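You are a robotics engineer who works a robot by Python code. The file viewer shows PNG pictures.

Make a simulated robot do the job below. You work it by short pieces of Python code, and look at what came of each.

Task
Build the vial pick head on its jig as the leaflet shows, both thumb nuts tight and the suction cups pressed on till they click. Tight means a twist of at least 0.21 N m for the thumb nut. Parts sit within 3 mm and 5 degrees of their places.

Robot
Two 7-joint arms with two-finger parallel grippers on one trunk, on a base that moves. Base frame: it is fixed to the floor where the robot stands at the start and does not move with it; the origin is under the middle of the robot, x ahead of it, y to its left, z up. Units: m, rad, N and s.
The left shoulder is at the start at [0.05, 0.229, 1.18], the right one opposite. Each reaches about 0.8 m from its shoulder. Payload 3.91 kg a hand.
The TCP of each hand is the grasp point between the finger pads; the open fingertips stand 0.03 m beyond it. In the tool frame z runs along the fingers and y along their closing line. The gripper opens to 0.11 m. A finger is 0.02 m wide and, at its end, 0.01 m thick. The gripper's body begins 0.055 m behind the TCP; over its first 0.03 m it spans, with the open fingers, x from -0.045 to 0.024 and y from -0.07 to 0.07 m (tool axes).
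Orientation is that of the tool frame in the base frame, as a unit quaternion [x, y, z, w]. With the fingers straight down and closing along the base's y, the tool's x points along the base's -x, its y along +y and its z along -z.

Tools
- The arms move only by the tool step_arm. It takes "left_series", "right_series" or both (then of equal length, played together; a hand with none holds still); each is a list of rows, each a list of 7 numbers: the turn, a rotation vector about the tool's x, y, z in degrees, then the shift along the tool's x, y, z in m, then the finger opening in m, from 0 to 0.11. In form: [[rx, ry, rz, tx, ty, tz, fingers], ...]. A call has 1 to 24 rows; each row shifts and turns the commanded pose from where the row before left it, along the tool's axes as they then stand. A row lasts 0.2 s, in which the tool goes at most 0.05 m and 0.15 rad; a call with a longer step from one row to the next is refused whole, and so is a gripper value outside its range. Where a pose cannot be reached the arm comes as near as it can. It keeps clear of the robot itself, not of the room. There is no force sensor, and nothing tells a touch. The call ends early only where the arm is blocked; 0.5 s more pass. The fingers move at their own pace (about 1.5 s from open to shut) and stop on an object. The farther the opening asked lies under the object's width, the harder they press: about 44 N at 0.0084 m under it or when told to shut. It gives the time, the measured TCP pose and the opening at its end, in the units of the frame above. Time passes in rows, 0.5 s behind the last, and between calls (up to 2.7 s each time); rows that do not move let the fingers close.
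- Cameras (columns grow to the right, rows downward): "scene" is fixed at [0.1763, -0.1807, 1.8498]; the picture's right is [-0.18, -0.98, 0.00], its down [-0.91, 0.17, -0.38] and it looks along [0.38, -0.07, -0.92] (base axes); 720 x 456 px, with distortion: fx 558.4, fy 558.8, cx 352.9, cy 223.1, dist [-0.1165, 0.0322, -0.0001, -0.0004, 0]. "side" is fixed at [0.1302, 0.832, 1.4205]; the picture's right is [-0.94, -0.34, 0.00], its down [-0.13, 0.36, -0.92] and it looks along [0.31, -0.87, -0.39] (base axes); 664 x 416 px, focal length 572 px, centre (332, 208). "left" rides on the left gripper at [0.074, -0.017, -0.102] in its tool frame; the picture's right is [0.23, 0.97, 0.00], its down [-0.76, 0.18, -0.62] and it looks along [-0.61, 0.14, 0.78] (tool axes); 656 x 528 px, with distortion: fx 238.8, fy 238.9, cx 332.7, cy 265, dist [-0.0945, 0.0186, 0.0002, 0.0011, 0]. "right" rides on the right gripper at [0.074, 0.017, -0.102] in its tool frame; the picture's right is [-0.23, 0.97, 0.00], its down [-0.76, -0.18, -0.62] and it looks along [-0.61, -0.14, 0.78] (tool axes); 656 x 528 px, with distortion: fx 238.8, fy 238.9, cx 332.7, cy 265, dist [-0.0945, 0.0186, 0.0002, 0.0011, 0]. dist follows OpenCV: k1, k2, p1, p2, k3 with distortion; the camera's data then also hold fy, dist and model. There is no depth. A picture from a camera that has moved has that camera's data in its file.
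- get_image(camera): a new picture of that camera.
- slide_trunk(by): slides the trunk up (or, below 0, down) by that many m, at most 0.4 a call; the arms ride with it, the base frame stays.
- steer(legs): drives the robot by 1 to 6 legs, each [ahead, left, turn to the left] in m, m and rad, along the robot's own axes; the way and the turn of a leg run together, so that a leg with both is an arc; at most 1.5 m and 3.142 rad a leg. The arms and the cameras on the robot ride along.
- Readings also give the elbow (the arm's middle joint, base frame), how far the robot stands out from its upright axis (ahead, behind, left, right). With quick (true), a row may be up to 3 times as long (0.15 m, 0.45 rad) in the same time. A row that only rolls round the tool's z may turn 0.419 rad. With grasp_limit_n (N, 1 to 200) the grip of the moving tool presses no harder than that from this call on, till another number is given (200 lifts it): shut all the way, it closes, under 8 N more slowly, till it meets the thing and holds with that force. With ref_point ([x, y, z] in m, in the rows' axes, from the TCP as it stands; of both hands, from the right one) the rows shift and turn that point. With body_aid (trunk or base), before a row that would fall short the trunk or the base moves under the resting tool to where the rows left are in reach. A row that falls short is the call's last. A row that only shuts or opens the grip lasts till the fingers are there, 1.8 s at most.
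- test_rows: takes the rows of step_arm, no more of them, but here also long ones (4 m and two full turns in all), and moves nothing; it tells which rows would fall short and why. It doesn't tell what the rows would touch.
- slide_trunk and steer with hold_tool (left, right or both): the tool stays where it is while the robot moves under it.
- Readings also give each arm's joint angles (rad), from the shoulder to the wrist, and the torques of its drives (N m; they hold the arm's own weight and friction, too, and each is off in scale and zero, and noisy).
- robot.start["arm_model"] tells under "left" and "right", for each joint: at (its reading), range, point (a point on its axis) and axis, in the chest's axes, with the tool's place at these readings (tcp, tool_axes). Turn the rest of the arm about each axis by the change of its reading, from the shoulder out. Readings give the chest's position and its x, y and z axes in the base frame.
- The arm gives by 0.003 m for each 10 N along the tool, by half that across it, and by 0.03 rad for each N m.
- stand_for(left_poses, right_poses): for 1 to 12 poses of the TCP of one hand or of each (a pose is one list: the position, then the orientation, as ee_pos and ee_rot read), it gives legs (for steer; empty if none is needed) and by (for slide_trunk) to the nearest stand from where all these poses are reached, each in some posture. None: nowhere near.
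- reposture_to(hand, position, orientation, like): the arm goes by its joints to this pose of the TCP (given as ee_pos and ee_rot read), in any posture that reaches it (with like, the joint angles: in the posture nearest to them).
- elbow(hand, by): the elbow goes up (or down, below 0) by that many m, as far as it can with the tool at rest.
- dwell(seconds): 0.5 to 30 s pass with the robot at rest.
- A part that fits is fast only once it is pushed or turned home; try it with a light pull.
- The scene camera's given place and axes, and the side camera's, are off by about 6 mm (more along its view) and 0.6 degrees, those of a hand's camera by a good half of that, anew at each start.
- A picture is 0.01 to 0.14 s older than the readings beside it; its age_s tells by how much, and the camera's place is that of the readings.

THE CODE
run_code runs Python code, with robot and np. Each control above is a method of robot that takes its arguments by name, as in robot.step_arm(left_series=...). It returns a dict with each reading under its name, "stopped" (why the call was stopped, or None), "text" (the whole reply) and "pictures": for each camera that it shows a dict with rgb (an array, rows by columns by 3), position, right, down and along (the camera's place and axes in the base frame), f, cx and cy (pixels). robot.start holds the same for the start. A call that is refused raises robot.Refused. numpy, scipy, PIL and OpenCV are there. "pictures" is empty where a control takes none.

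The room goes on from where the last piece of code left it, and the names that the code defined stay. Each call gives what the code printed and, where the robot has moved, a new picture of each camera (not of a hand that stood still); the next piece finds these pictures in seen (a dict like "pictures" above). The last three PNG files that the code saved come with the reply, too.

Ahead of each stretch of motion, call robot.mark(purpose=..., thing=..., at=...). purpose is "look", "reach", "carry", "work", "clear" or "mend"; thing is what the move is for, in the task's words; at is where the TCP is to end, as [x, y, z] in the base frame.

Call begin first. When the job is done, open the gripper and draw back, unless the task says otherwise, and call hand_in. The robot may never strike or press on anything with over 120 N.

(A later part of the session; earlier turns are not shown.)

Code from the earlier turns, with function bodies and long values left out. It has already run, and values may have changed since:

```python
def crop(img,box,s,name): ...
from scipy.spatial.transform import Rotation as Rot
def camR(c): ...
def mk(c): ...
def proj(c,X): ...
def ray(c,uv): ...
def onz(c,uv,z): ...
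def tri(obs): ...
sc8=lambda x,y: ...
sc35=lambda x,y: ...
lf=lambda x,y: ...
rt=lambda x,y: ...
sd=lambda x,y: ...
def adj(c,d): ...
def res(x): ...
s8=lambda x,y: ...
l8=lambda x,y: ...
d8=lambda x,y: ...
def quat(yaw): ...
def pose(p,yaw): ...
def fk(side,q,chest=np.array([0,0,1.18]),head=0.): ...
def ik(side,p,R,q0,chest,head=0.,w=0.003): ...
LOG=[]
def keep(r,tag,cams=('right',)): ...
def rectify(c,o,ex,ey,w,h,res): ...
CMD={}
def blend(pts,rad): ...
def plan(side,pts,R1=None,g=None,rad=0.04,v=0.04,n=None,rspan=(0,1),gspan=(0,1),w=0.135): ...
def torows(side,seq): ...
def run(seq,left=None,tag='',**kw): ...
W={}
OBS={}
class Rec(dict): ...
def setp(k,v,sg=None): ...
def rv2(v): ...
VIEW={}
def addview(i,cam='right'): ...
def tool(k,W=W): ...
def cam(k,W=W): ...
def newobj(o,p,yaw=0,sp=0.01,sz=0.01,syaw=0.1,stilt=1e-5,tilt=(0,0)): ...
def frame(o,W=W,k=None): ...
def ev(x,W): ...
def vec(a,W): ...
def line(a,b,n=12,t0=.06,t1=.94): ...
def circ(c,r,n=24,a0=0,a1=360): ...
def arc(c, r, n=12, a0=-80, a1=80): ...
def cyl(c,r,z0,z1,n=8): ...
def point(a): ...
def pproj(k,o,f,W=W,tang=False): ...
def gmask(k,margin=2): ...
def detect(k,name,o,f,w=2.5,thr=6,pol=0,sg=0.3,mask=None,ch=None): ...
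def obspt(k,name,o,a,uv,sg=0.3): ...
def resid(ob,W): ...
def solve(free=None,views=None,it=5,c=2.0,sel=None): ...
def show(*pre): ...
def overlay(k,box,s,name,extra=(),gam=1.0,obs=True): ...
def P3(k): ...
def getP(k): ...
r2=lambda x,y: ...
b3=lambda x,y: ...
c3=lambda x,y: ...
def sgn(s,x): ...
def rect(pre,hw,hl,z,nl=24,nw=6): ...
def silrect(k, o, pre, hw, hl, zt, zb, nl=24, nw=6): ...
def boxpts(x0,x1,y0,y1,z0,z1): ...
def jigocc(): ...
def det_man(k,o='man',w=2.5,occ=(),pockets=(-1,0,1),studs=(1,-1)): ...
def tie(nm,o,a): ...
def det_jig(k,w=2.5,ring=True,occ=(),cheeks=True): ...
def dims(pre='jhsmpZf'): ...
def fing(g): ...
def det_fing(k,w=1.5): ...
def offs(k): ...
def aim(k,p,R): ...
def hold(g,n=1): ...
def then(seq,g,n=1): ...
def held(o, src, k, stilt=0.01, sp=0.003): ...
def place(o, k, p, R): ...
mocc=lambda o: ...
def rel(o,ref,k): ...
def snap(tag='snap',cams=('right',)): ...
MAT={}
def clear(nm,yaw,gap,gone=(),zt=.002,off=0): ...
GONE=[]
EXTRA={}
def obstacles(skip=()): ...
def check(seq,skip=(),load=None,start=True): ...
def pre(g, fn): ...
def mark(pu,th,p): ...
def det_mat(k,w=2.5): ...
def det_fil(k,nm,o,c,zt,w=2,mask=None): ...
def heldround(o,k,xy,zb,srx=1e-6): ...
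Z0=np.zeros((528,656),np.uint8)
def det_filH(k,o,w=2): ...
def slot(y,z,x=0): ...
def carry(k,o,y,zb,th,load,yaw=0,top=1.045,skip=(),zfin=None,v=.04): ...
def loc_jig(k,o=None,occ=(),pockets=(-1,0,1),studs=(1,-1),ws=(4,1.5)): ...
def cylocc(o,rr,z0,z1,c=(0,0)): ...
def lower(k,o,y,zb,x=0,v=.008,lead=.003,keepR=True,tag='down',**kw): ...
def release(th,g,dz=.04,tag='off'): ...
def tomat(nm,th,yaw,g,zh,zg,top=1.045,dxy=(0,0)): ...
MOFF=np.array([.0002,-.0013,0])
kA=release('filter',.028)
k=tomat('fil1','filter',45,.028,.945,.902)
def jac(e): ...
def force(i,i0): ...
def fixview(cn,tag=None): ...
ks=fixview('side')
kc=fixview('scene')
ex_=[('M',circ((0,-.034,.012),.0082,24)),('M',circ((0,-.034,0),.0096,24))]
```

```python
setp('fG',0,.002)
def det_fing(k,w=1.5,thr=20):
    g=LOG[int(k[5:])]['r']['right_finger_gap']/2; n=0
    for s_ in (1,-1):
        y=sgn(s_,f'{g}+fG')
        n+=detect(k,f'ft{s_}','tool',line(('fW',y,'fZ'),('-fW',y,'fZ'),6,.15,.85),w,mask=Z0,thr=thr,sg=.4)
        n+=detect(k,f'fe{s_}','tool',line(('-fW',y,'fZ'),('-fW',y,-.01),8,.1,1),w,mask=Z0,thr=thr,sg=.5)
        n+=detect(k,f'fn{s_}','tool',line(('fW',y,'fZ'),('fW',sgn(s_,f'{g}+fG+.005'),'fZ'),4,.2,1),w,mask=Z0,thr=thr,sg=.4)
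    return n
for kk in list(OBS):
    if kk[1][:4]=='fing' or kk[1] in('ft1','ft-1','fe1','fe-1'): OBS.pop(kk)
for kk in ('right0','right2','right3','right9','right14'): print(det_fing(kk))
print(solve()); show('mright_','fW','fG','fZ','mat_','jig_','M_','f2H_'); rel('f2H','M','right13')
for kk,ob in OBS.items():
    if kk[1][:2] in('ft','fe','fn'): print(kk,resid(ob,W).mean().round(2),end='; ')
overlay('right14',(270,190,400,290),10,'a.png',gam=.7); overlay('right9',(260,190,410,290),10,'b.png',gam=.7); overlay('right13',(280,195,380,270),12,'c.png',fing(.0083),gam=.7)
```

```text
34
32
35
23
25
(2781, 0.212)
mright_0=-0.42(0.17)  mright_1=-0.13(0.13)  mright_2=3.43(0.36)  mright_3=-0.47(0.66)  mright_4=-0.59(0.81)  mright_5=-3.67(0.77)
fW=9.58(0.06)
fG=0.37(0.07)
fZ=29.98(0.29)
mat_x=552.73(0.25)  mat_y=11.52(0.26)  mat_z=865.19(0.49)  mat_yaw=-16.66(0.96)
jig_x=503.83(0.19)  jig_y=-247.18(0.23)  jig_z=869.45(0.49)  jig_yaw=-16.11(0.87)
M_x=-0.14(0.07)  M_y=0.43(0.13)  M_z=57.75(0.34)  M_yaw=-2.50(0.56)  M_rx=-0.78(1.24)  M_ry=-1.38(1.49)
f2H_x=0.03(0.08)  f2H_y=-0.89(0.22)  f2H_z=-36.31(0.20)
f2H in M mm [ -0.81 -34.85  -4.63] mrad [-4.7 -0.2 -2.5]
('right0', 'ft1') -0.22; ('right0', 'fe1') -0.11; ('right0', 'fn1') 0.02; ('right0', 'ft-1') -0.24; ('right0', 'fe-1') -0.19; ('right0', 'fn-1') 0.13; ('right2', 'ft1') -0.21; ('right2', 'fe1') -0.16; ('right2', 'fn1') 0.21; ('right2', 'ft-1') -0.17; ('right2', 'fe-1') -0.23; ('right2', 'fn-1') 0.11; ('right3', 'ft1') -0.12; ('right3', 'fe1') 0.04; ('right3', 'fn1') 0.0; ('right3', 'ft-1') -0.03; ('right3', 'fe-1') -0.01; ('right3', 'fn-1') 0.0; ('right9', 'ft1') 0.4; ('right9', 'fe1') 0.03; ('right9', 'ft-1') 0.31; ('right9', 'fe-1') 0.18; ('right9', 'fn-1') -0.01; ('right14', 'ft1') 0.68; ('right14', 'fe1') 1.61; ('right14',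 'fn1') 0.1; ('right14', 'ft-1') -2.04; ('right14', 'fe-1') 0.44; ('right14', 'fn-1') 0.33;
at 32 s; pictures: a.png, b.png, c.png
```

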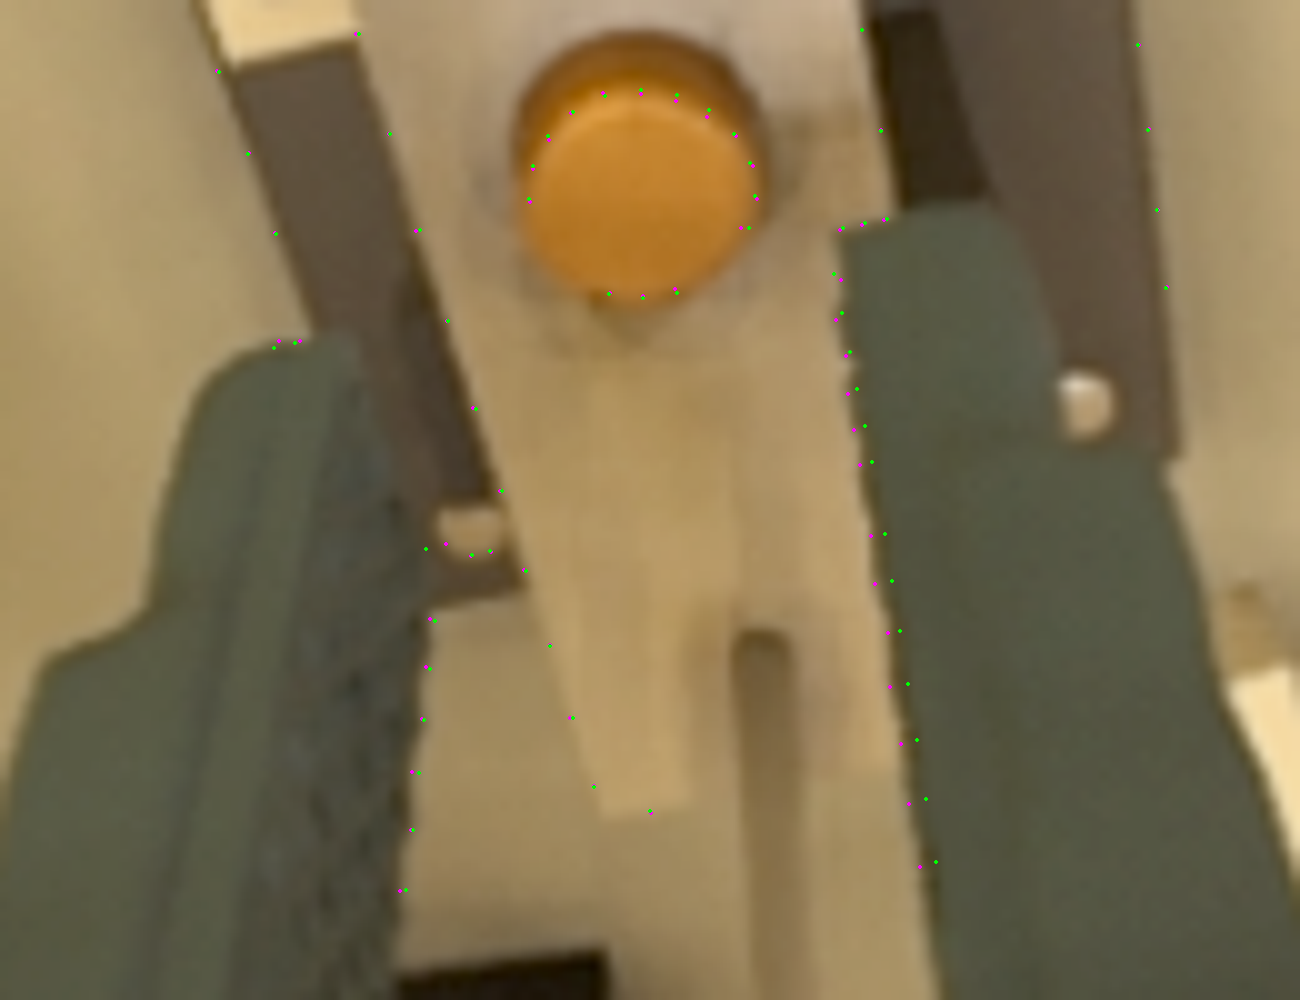

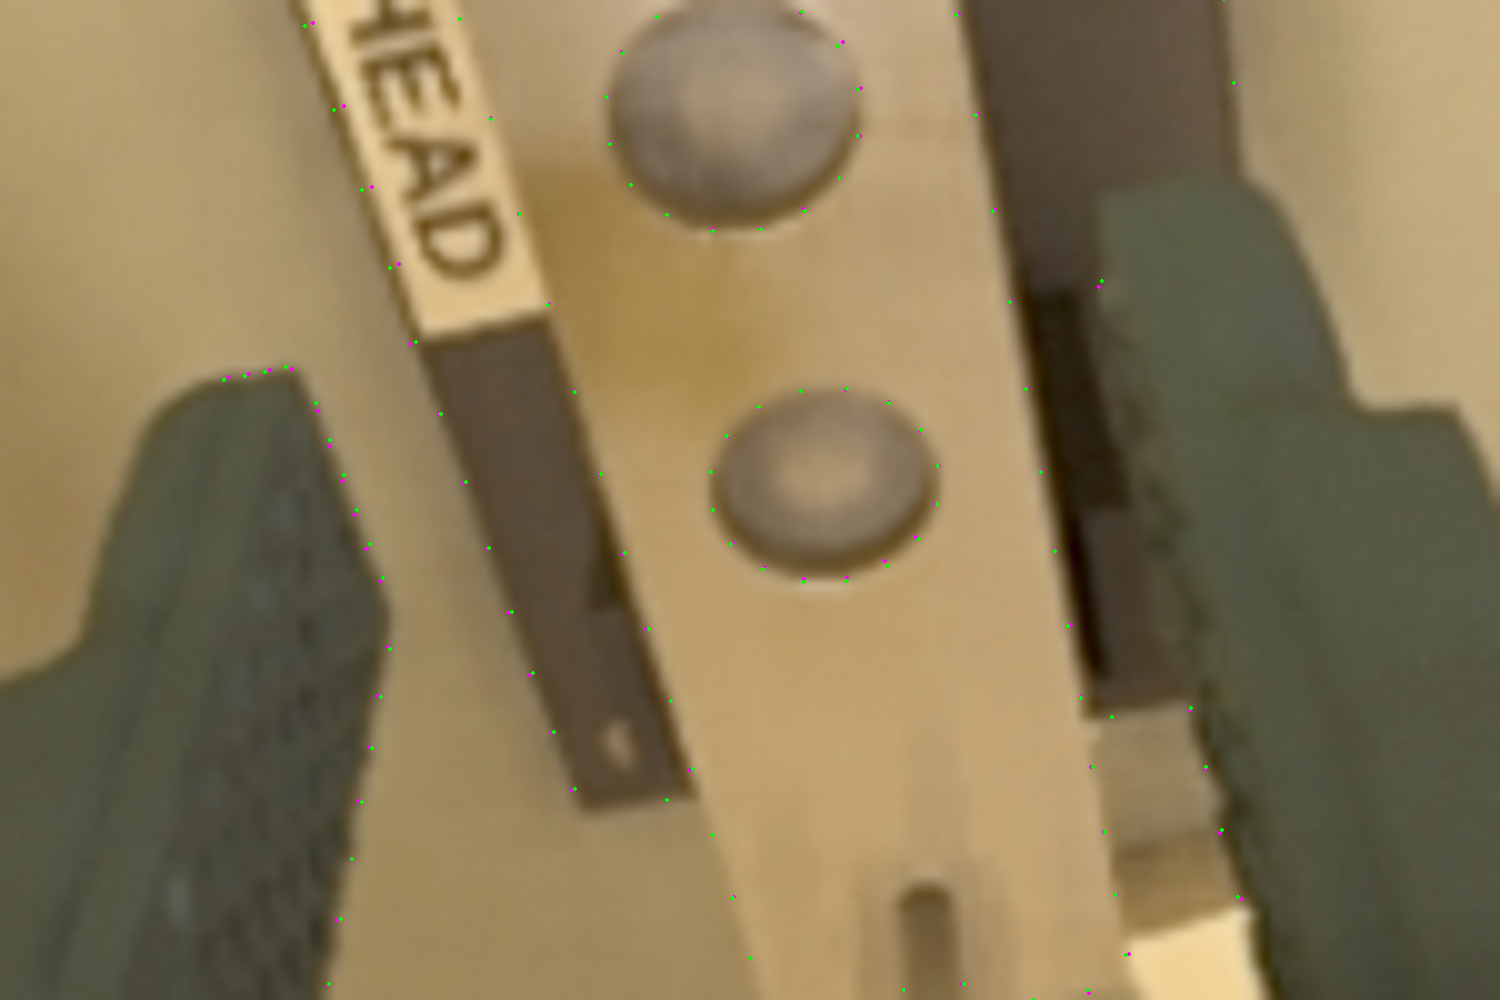

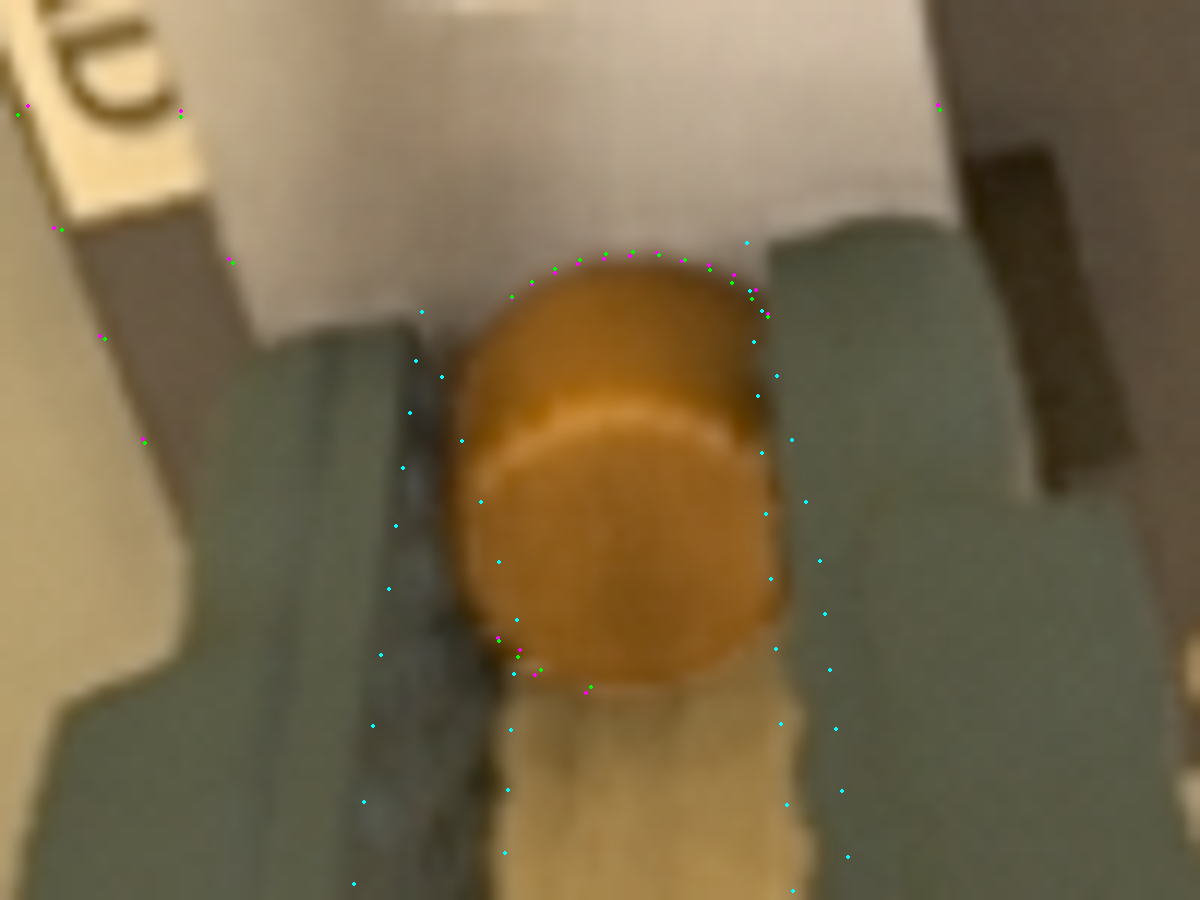

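```python
for kk in list(OBS):
    if kk[0]=='right14' and kk[1][:2] in('ft','fe','fn'): OBS.pop(kk)
def grip(k,nm,xy,z,yaw,g,F_,skip=None,v=.025):
    tp,tR=aim(k,np.r_[xy,z],quat(yaw)); p0=CMD['right'][0]
    seq=plan('right',[np.r_[tp[:2],(tp[2]+p0[2])/2],tp],tR,v=v,rspan=(0,.5),n=max(3,int((p0[2]-tp[2])/.018)+1))
    if check(seq,skip=skip or [nm])<.002: print('NOT RUN'); return None
    run(then(seq,g),tag='grip '+nm,grasp_limit_n=F_); return addview(len(LOG)-1)
k=grip(k,'fil1',getP('fil1')[:2],W['mat_z']+.0395,45,.008,15)
for w_ in (3,1.5): det_mat(k,w_); print(solve([k+'_'],[k]))
heldround('f1H',k,getP('fil1')[:2],W['mat_z'])
for w_ in (2.5,1.2): det_filH(k,'f1H',w_); print(solve(['f1H_'],[k]))
show('f1H_'); overlay(k,(300,195,370,270),8,'a.png',gam=.8); GONE.append('fil1')
JOFF=(np.array([0.0001,-0.0010,-0.0005]),rv2([-.002,-.001,-.003]))
assert .015<LOG[-1]['r']['right_finger_gap']<.019
k=carry(k,'f1H',0,.005,'filter',(.009,.009,.040),zfin=-.006)
print(loc_jig(k,occ=cylocc('f1H',.009,0,.016),pockets=(0,1),studs=(1,)))
det_filH(k,'f1H',1.5); print(solve(['f1H_',k+'_'])); show('f1H_'); rel('f1H','M',k)
overlay(k,(270,130,400,290),7,'b.png',gam=.8)
```

```text
rows 3 nearest: [('pl1stand', 11.6, 2), ('pl1', 17.1, 0)]
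16 grip fil1 t 34.4 cmd [0.6413 0.0748 0.9053] meas-cmd mm [-1.3 -1.4  2.2] rot mrad [ 3. -8. -5.] gap 0.0164
   q [1.246, -0.045, -1.604, 1.005, -1.841, 1.381, 0.302] tau [14.71, -1.86, 4.99, 1.42, -0.02, -0.07, -0.03] elbow [0.4852, -0.1779, 1.1571] chest 1.2573
(42, 0.064)
(42, 0.062)
seat before closing mm [  0.03   0.38 -42.24]
(62, 0.11)
(62, 0.097)
f1H_x=-0.46(0.10)  f1H_y=-0.62(0.13)  f1H_z=-42.29(0.19)
rows 15 nearest: [('pl1stand', 12.3, 0), ('pl1', 17.2, 0), ('FR', 17.8, 14), ('stud1', 24.2, 10)]
17 filter hover t 37.8 cmd [ 0.504  -0.2453  0.975 ] meas-cmd mm [-1.8 -0.3  1.1] rot mrad [-4. -5. -4.] gap 0.0164
   q [1.244, 1.159, -1.529, 2.157, -1.826, 1.426, -0.534] tau [8.64, 1.73, 5.56, 1.63, -0.02, -0.05, 0.02] elbow [0.3293, -0.4892, 1.2147] chest 1.2573
(131, 0.17)
(2969, 0.205)
f1H_x=-0.39(0.07)  f1H_y=-0.69(0.11)  f1H_z=-42.25(0.18)
f1H in M mm [-1.56  0.24  5.81] mrad [-3.7 -0.1 -0.3]
at 38 s; pictures: scene, right, side, a.png, b.png
```

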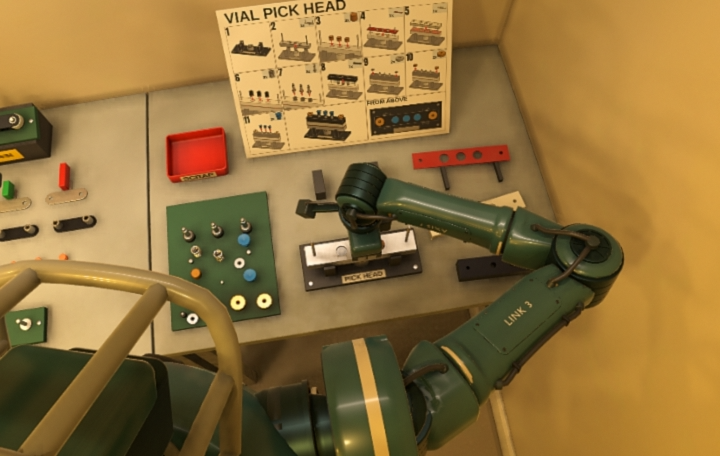

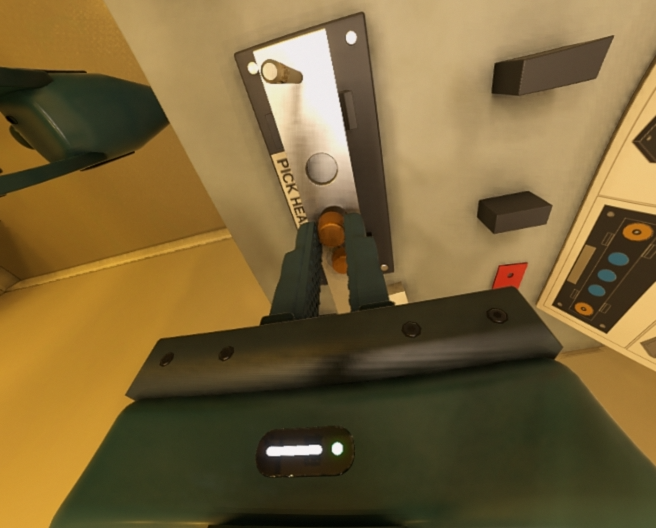

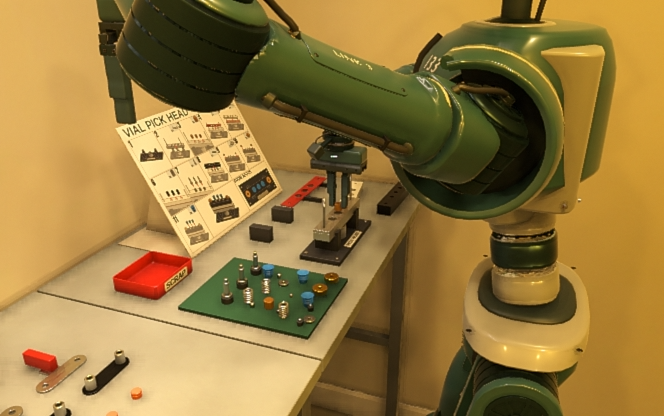

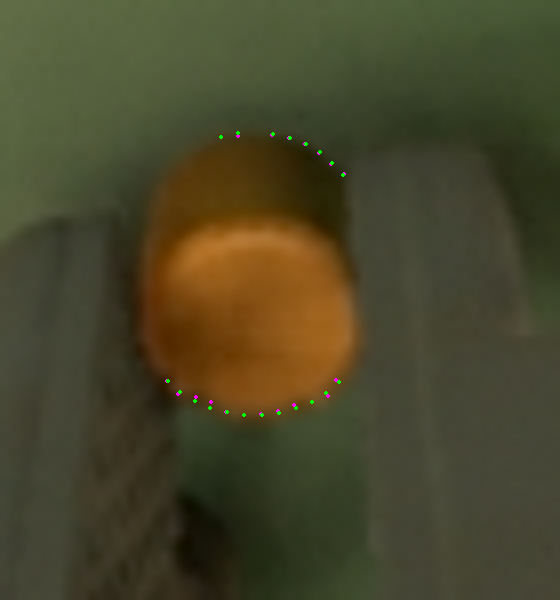

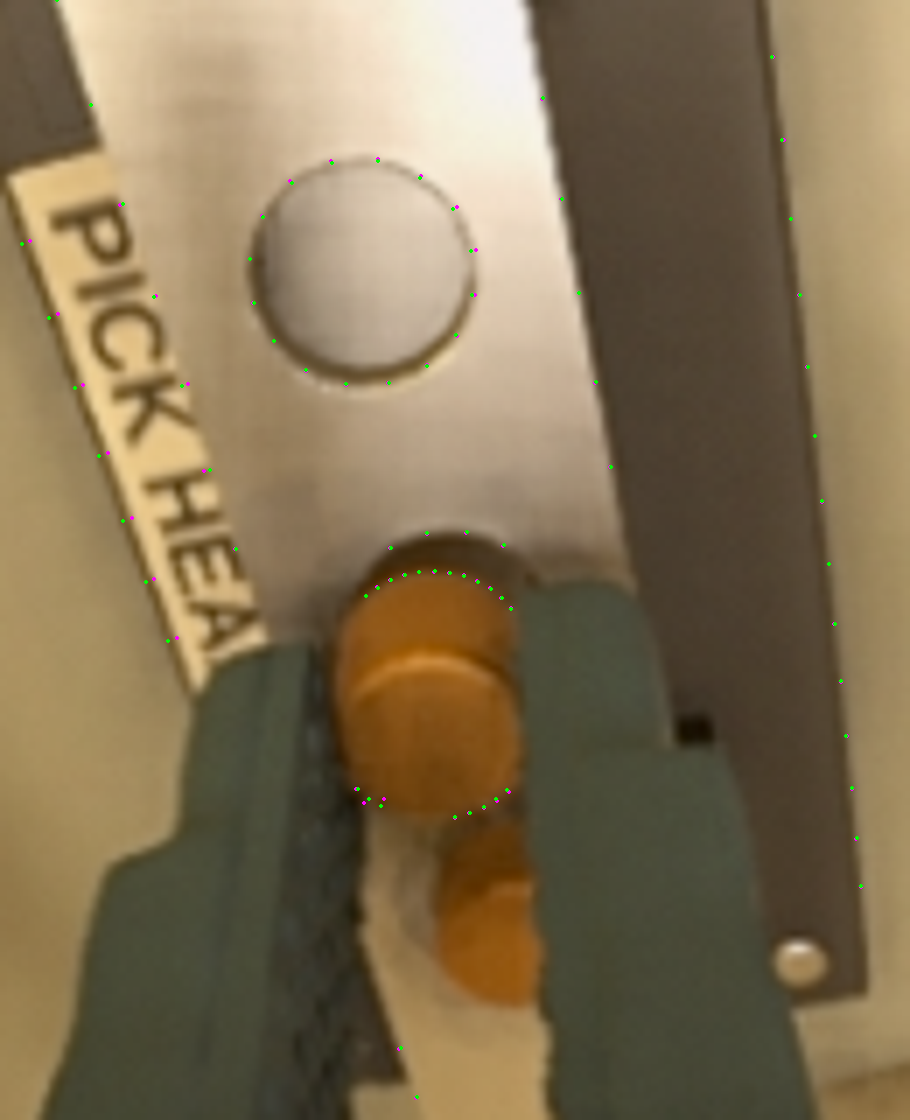

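```python
i0=len(LOG)-1
k=lower(k,'f1H',-.0003,-.0068,lead=.002)
print(loc_jig(k,occ=cylocc('f1H',.009,0,.016),pockets=(1,),studs=(1,))); rel('f1H','M',k); force(len(LOG)-1,i0)
det_filH(k,'f1H',1.5); overlay(k,(290,180,380,290),8,'a.png',gam=.8)
```

```text
shift mm [  1.57  -0.58 -12.61]
18 down t 38.7 cmd [ 0.5056 -0.2459  0.9624] meas-cmd mm [-2.5  1.3  1.2] rot mrad [-4. -5. -4.] gap 0.0163
   q [1.218, 1.148, -1.541, 2.135, -1.854, 1.4, -0.538] tau [8.51, 1.43, 5.6, 1.84, 0.01, -0.27, 0.0] elbow [0.3294, -0.4853, 1.2061] chest 1.2573
(118, 0.176)
f1H in M mm [ 0.17 -0.14 -7.18] mrad [-4.5 -0.6 -0.6]
force on tool N [-0.4 -1.1  0.6] rest [-0.07  0.14  0.01  0.1  -0.01 -0.   -0.02] dtau7 -0.02
at 39 s; pictures: scene, right, side, a.png
```

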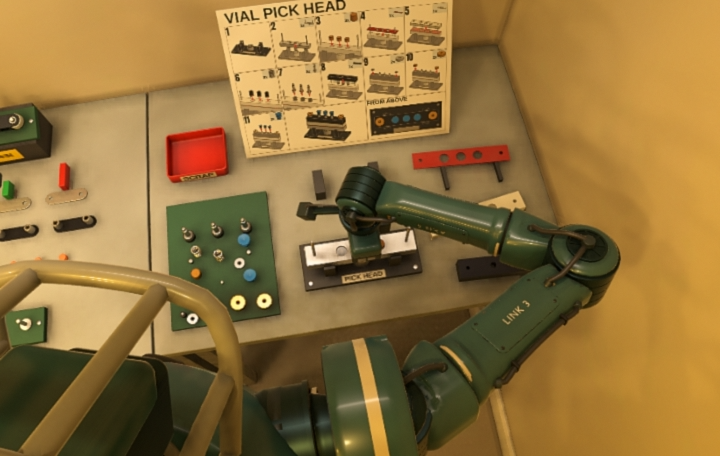

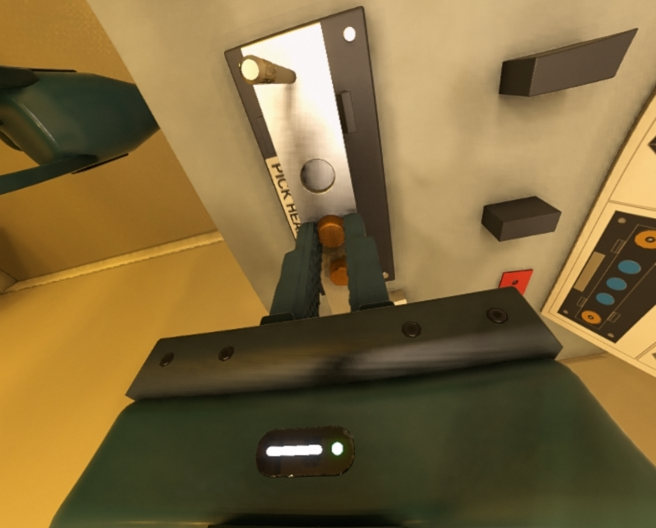

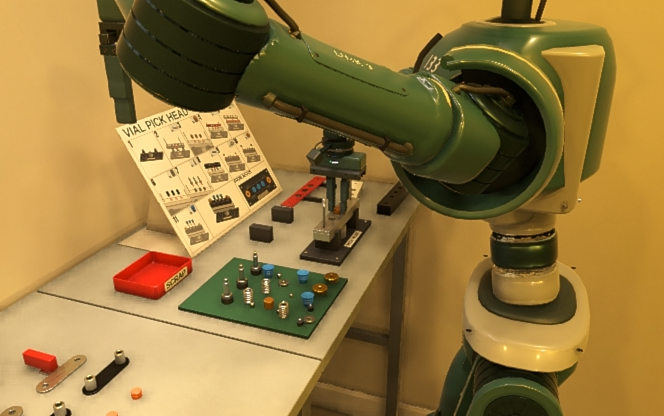

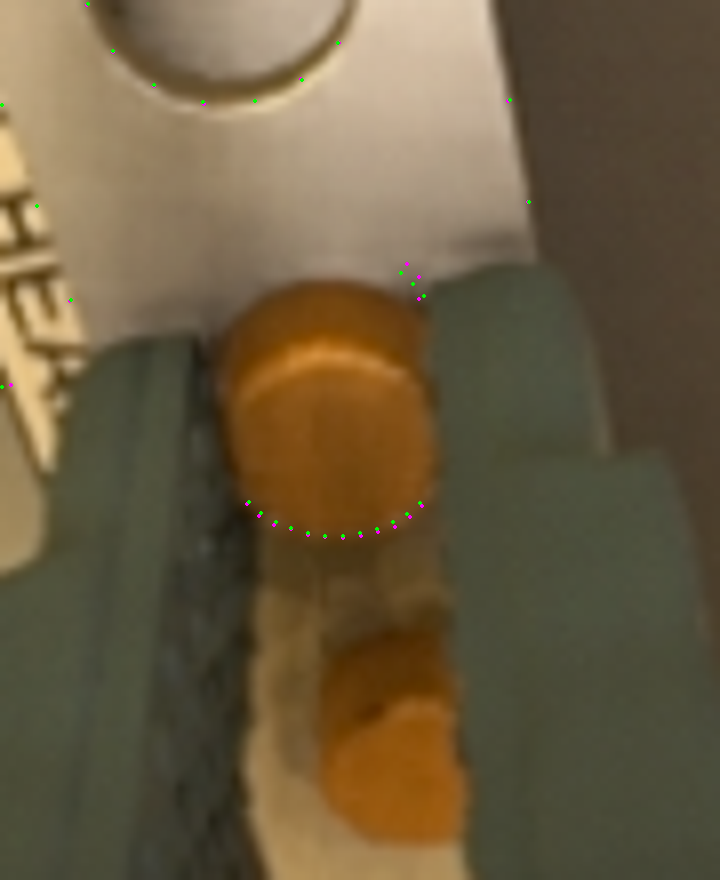

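```python
kA=release('filter',.028)
EXTRA['FM']=(0,.009,.937)
setp('FM_x',0,.001); setp('FM_y',0,.001); setp('FRz',.008,.002)
print(loc_jig(kA,pockets=(1,),occ=cylocc('M',.009,0,.01,(0,-.034))+cylocc('M',.009,0,.01,(0,0)),studs=(1,)))
for w_ in (2.5,1.2): det_fil(kA,'FR','M',('FR_x','FR_y'),'FRz',w_); det_fil(kA,'FM','M',('FM_x','FM_y'),'FRz',w_); solve(['FR_','FM_','FRz'])
show('FR_','FM_','FRz'); overlay(kA,(270,130,400,280),6,'a.png',gam=.8)
k=tomat('fil3','filter',163,.028,.94,.904)
for w_ in (4,1.5):
    det_mat(k,w_); det_fil(k,'fil3','world',P3('fil3'),'Zfil',w_); det_jig(k,w_,ring=False,occ=mocc('M')); print(solve([k+'_'],[k]))
print(solve()); print(offs(k)[0]); show('mright_','mat_','Pfil3_')
overlay(k,(180,30,500,320),4.5,'b.png',gam=.8)
```

```text
19 off filter t 40.0 cmd [ 0.5056 -0.2459  1.0024] meas-cmd mm [-3.  -1.7 -0.6] rot mrad [ 3. -4. -4.] gap 0.0281
   q [1.297, 1.175, -1.504, 2.175, -1.763, 1.466, -0.541] tau [8.83, 1.11, 5.86, 0.92, 0.07, 0.0, -0.01] elbow [0.3281, -0.4921, 1.2227] chest 1.26
(138, 0.175)
FR_x=-0.03(0.09)  FR_y=-34.77(0.28)
FM_x=0.32(0.11)  FM_y=0.05(0.25)
FRz=6.76(0.55)
rows 15 nearest: [('stud1', 15.5, 5), ('sp3', 28.0, 14), ('FM', 37.1, 0), ('sp2', 61.9, 12)]
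20 over fil3 t 43.2 cmd [0.5251 0.0584 0.94  ] meas-cmd mm [-0.4  0.8  1.3] rot mrad [-2. -2. -6.] gap 0.0281
   q [1.302, 0.145, -1.674, 1.634, -1.85, 1.45, -1.318] tau [12.78, -1.09, 6.14, 1.75, -0.07, -0.11, 0.01] elbow [0.4927, -0.2378, 1.1735] chest 1.2577
(155, 0.262)
(154, 0.218)
(3426, 0.201)
[-0.0008  0.0005  0.0006]
mright_0=0.12(0.18)  mright_1=-0.14(0.12)  mright_2=2.89(0.37)  mright_3=-0.75(0.61)  mright_4=-1.36(0.73)  mright_5=-3.84(0.72)
mat_x=552.93(0.20)  mat_y=11.94(0.23)  mat_z=865.81(0.45)  mat_yaw=-16.54(0.81)
Pfil3_x=525.55(0.27)  Pfil3_y=58.37(0.26)  Pfil3_z=883.07(2.10)
at 43 s; pictures: scene, right, side, a.png, b.png
```

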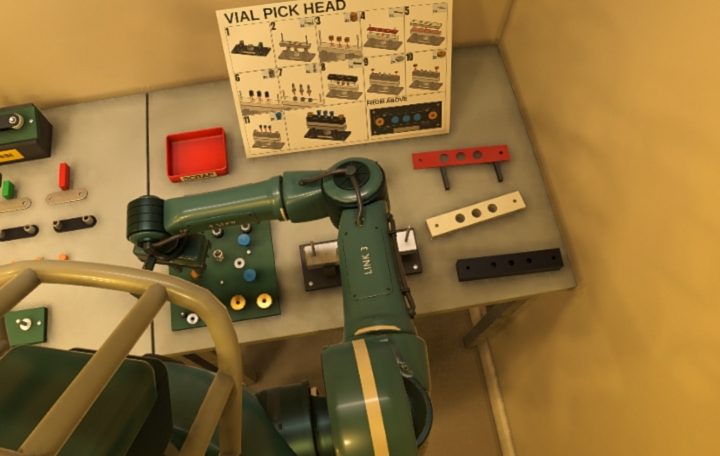

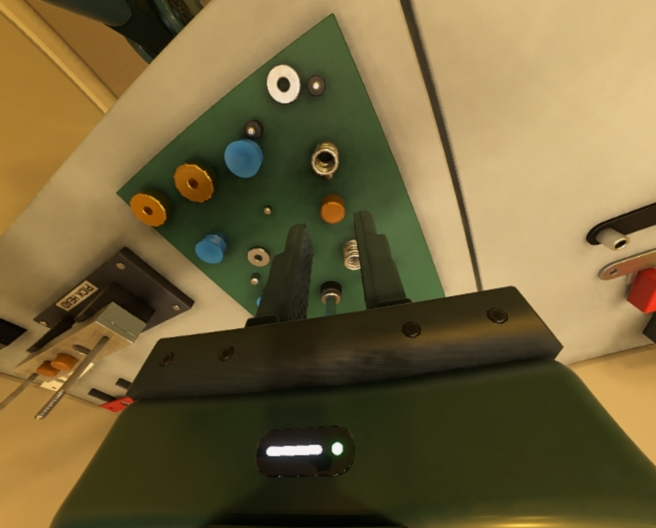

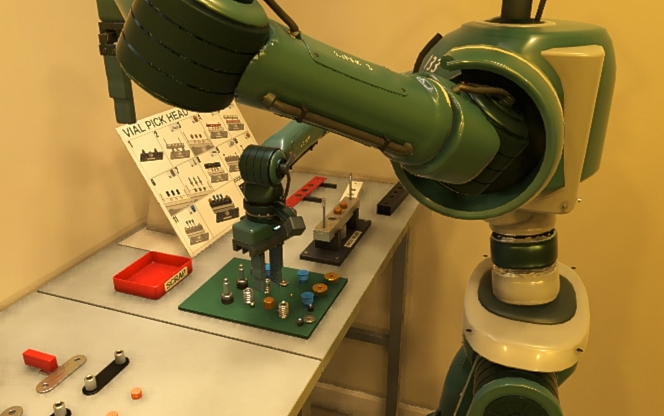

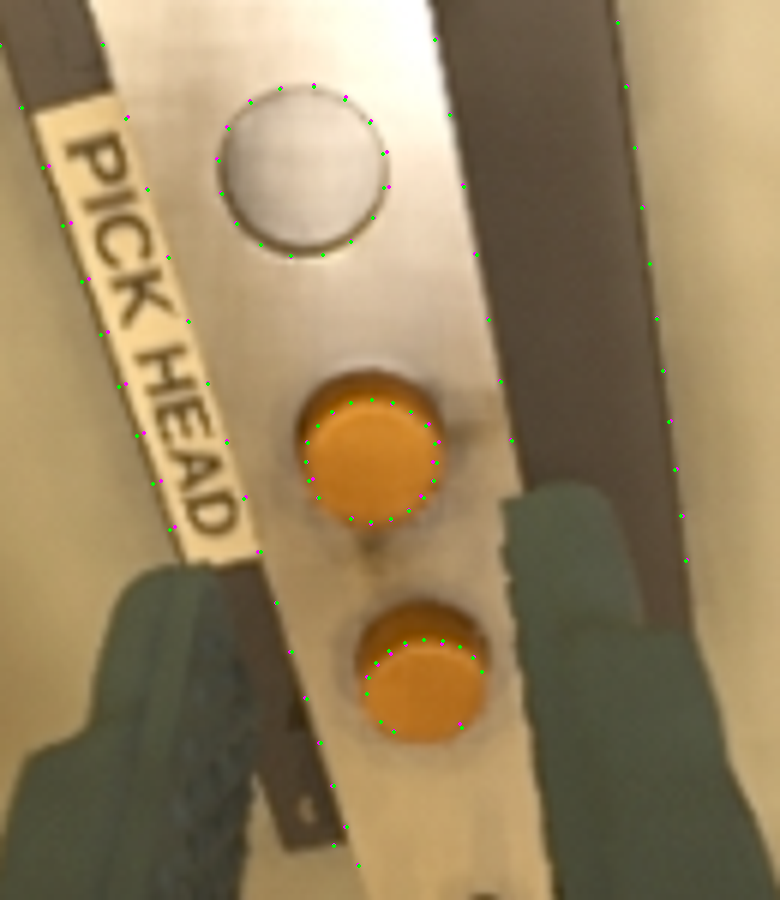

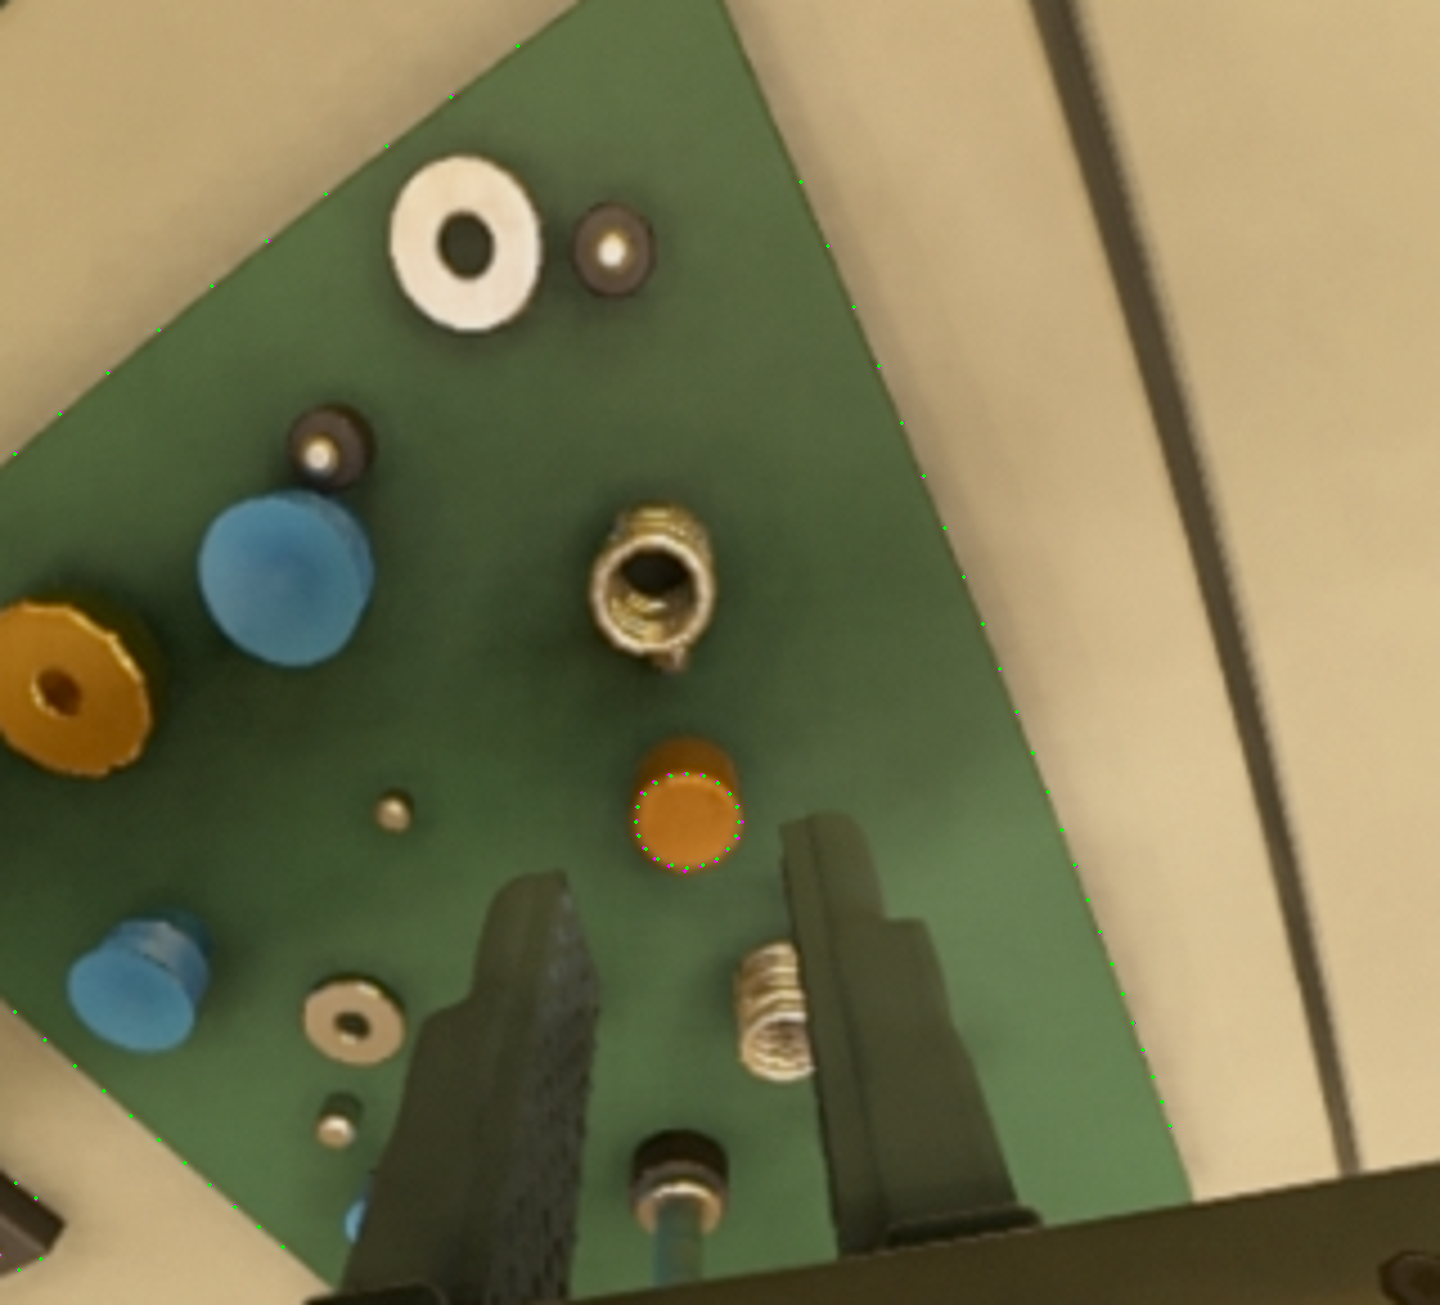

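```python
print('tcp over bar at the earlier stop',tool('right13')[0][2]-frame('M')[0][2])
k=grip(k,'fil3',getP('fil3')[:2],W['mat_z']+.0405,163,.008,15)
for w_ in (3,1.5): det_mat(k,w_); det_jig(k,w_,ring=False,occ=mocc('M')); print(solve([k+'_'],[k]))
heldround('f3H',k,getP('fil3')[:2],W['mat_z'])
for w_ in (2.5,1.2): det_filH(k,'f3H',w_); print(solve(['f3H_'],[k]))
show('f3H_'); overlay(k,(300,195,370,270),8,'a.png',gam=.8); GONE.append('fil3')
JOFF=(np.array([-0.0006,-0.0007,0.]),rv2([-.002,-.003,-.003]))
assert .015<LOG[-1]['r']['right_finger_gap']<.019
k=carry(k,'f3H',W['pY'],.005,'filter',(.009,.009,.042),zfin=-.008,top=1.06)
print(loc_jig(k,occ=cylocc('f3H',.009,0,.016),pockets=(1,),studs=(1,)))
det_filH(k,'f3H',1.5); print(solve(['f3H_',k+'_'])); show('f3H_'); rel('f3H','M',k)
overlay(k,(200,50,420,290),5,'b.png',gam=.8)
```

```text
tcp over bar at the earlier stop 0.031269619312707886
rows 3 nearest: [('ballA', 8.9, 2), ('sp2', 21.0, 2), ('sp3', 21.1, 1), ('pl1', 52.8, 2)]
21 grip fil3 t 45.4 cmd [0.5264 0.0579 0.9057] meas-cmd mm [-1.   0.5 -0. ] rot mrad [ 3. -4. -7.] gap 0.0168
   q [1.246, 0.14, -1.717, 1.581, -1.902, 1.384, -1.34] tau [12.49, -2.19, 5.92, 1.41, 0.12, 0.04, -0.03] elbow [0.4854, -0.2329, 1.1584] chest 1.2577
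(117, 0.255)
(116, 0.201)
seat before closing mm [  0.61   0.62 -39.33]
(138, 0.207)
(138, 0.207)
f3H_x=0.01(0.10)  f3H_y=-0.15(0.13)  f3H_z=-39.45(0.19)
rows 16 nearest: [('ballD', 9.1, 0), ('FM', 17.2, 15), ('sp3', 19.6, 1), ('stud1', 28.4, 12)]
22 filter hover t 49.1 cmd [ 0.5047 -0.2113  0.9723] meas-cmd mm [-2.3  1.1  0.6] rot mrad [-4. -3. -1.] gap 0.0164
   q [1.225, 1.047, -1.529, 2.15, -1.859, 1.454, -0.433] tau [8.75, 2.15, 5.55, 1.64, -0.09, -0.13, -0.03] elbow [0.3556, -0.4718, 1.2049] chest 1.2609
(108, 0.136)
(3688, 0.199)
f3H_x=-0.02(0.07)  f3H_y=-0.17(0.11)  f3H_z=-39.53(0.18)
f3H in M mm [-1.5  34.44  4.77] mrad [-1.9  2.1  4. ]
at 49 s; pictures: scene, right, side, a.png, b.png
```

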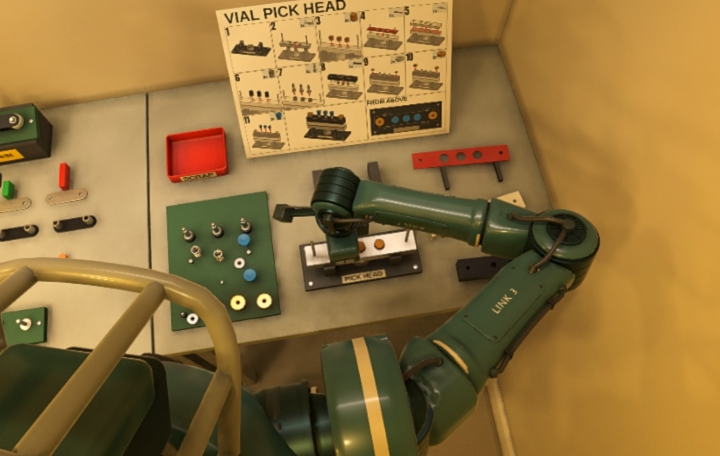

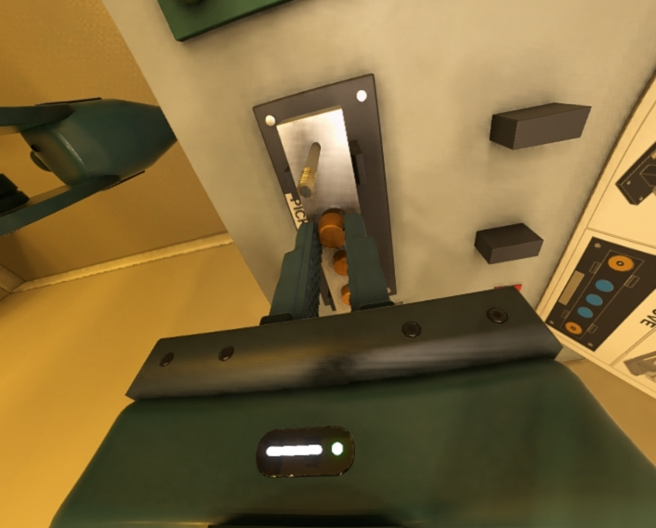

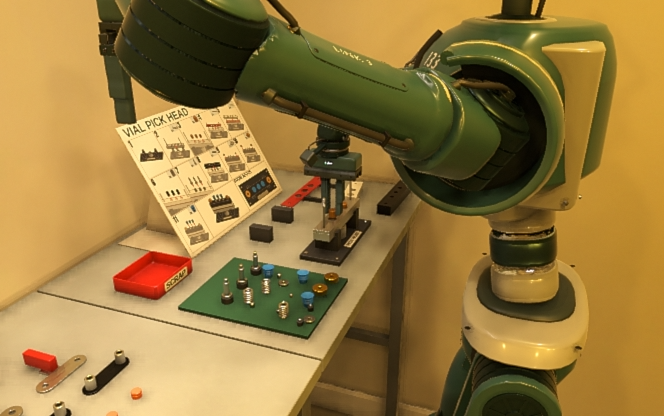

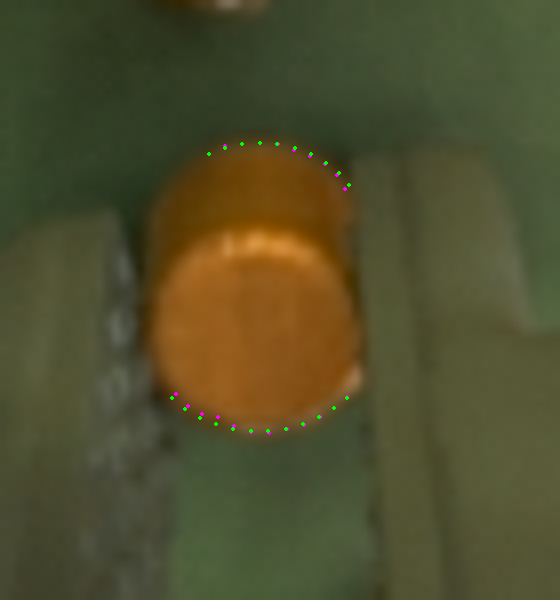

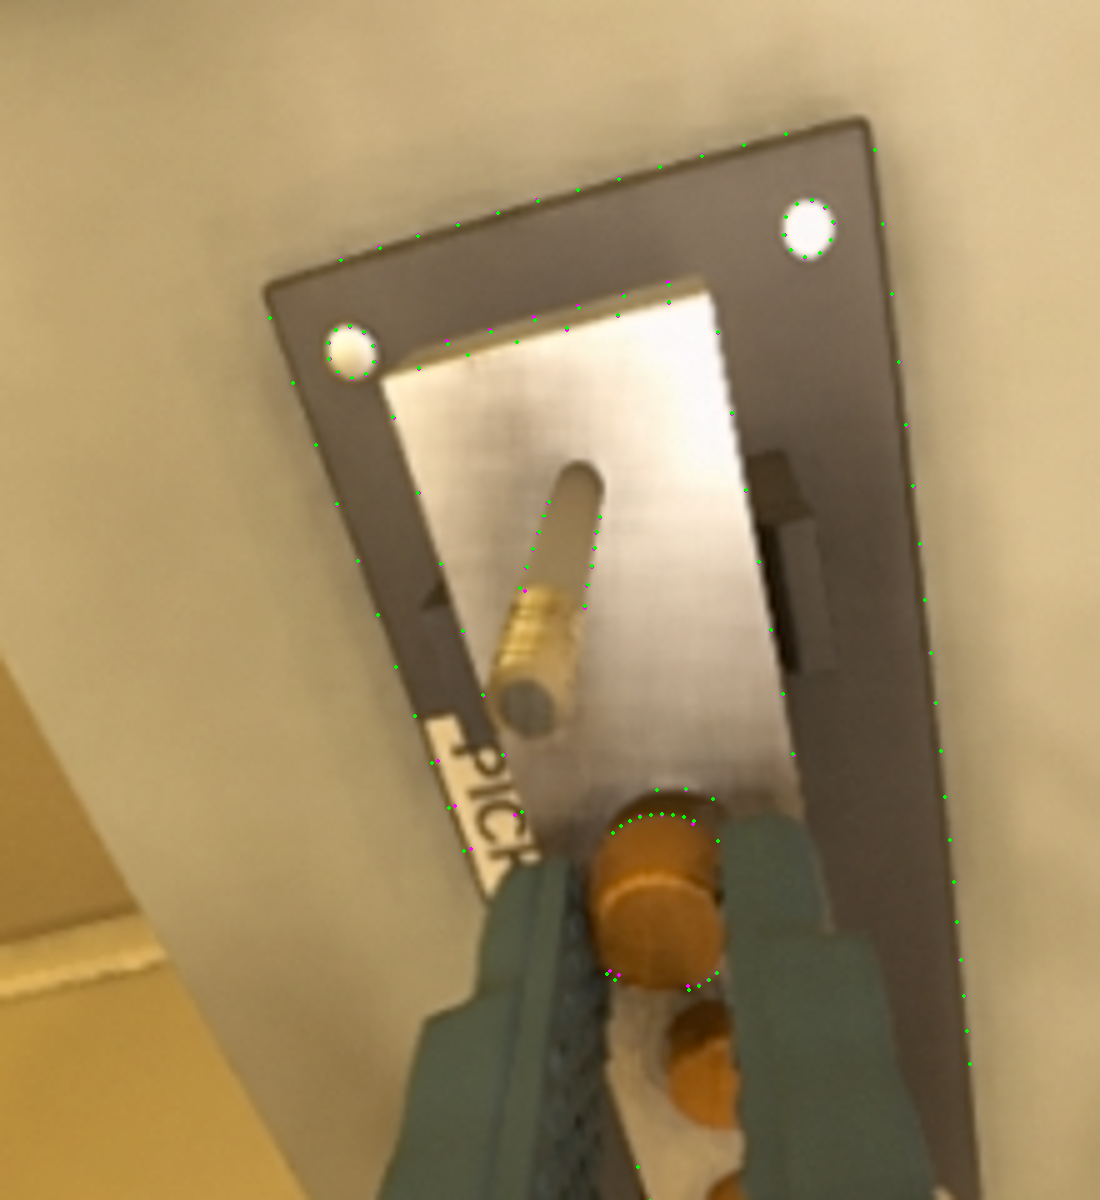

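```python
i0=len(LOG)-1
k=lower(k,'f3H',W['pY']-.0002,-.0072,lead=.0015)
print(loc_jig(k,occ=cylocc('f3H',.009,0,.016),pockets=(),studs=(1,))); rel('f3H','M',k); force(len(LOG)-1,i0)
det_filH(k,'f3H',1.5); overlay(k,(290,180,380,290),6,'a.png',gam=.8)
# gasket model from the pictures so far
pg=getP('g_2'); d=getP('g_R')-getP('g_L'); print(pg,d)
newobj('g',pg,np.arctan2(d[0],-d[1]),.003,.003,.02,.03,(-np.arctan2(d[2],np.hypot(*d[:2])),0))
for nm,y in dict(g_L='sY',g_1='pY',g_2=0,g_3='-pY',g_R='-sY').items(): tie(nm,'g',(0,y,0))
setp('gT',.002,.001); setp('gR',.0098,.001); setp('gr',.0033,.001); setp('gW',.018,.0005); setp('gL',.0975,.001)
def det_g(k,o='g',w=2,mask=None,holes=(-1,0,1),small=(1,-1),only=None):
    m=gmask(k) if mask is None else mask; n=0; ch=(.6,-.8,-.4)
    S_,T_=silrect(k,o,'g','gW','gL',0,'-gT')
    for nm,f in S_.items():
        if only is None or nm in only: n+=detect(k,nm,o,T_.get('gt'+nm[1:],f),w,mask=m,thr=18)
    for a in holes: n+=detect(k,f'gh{a}',o,circ((0,f'{a}*pY',0),'gR',16),min(w,1.5),mask=m,thr=18)
    for a in small: n+=detect(k,f'gs{a}',o,circ((0,f'{a}*sY',0),'gr',8),min(w,1.2),mask=m,thr=14)
    return n
print(solve(['g_']))
for w_ in (2.5,1.2):
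    for kk in ('scene0','right12','right13','right14','left2'): print(det_g(kk,w=w_),end=' ')
    print(solve(['g_','gW','gL','gR','gr']))
show('g_','gW','gL','gR','gr')
overlay('right14',(430,215,560,305),11,'b.png',gam=.8); overlay('left2',(0,95,130,175),11,'c.png',gam=.8)
```

```text
shift mm [  1.52  -0.49 -11.97]
23 down t 50.1 cmd [ 0.5063 -0.2118  0.9603] meas-cmd mm [-2.  -0.3  0.1] rot mrad [-4. -3. -1.] gap 0.0164
   q [1.203, 1.038, -1.541, 2.129, -1.885, 1.429, -0.44] tau [8.92, 1.68, 5.46, 1.42, -0.02, -0.09, -0.05] elbow [0.3574, -0.465, 1.201] chest 1.2609
(96, 0.173)
f3H in M mm [ 0.52 33.86 -6.91] mrad [-1.9  1.8  3.6]
force on tool N [ 0.3 -0.  -0.1] rest [ 0.22 -0.47 -0.04 -0.31  0.02  0.02 -0.02] dtau7 -0.02
[ 0.6806 -0.4878  0.8687] [-0.0181 -0.1627  0.013 ]
(3793, 0.198)
103 33 28 48 104 (4109, 0.204)
103 32 28 49 104 (4109, 0.203)
g_x=680.08(0.09)  g_y=-487.13(0.14)  g_z=868.98(0.15)  g_yaw=-114.38(1.23)  g_rx=-70.58(1.51)  g_ry=-3.36(8.92)
gW=17.74(0.12)
gL=99.47(0.14)
gR=9.49(0.06)
gr=3.47(0.07)
at 50 s; pictures: scene, right, side, a.png, b.png, c.png
```

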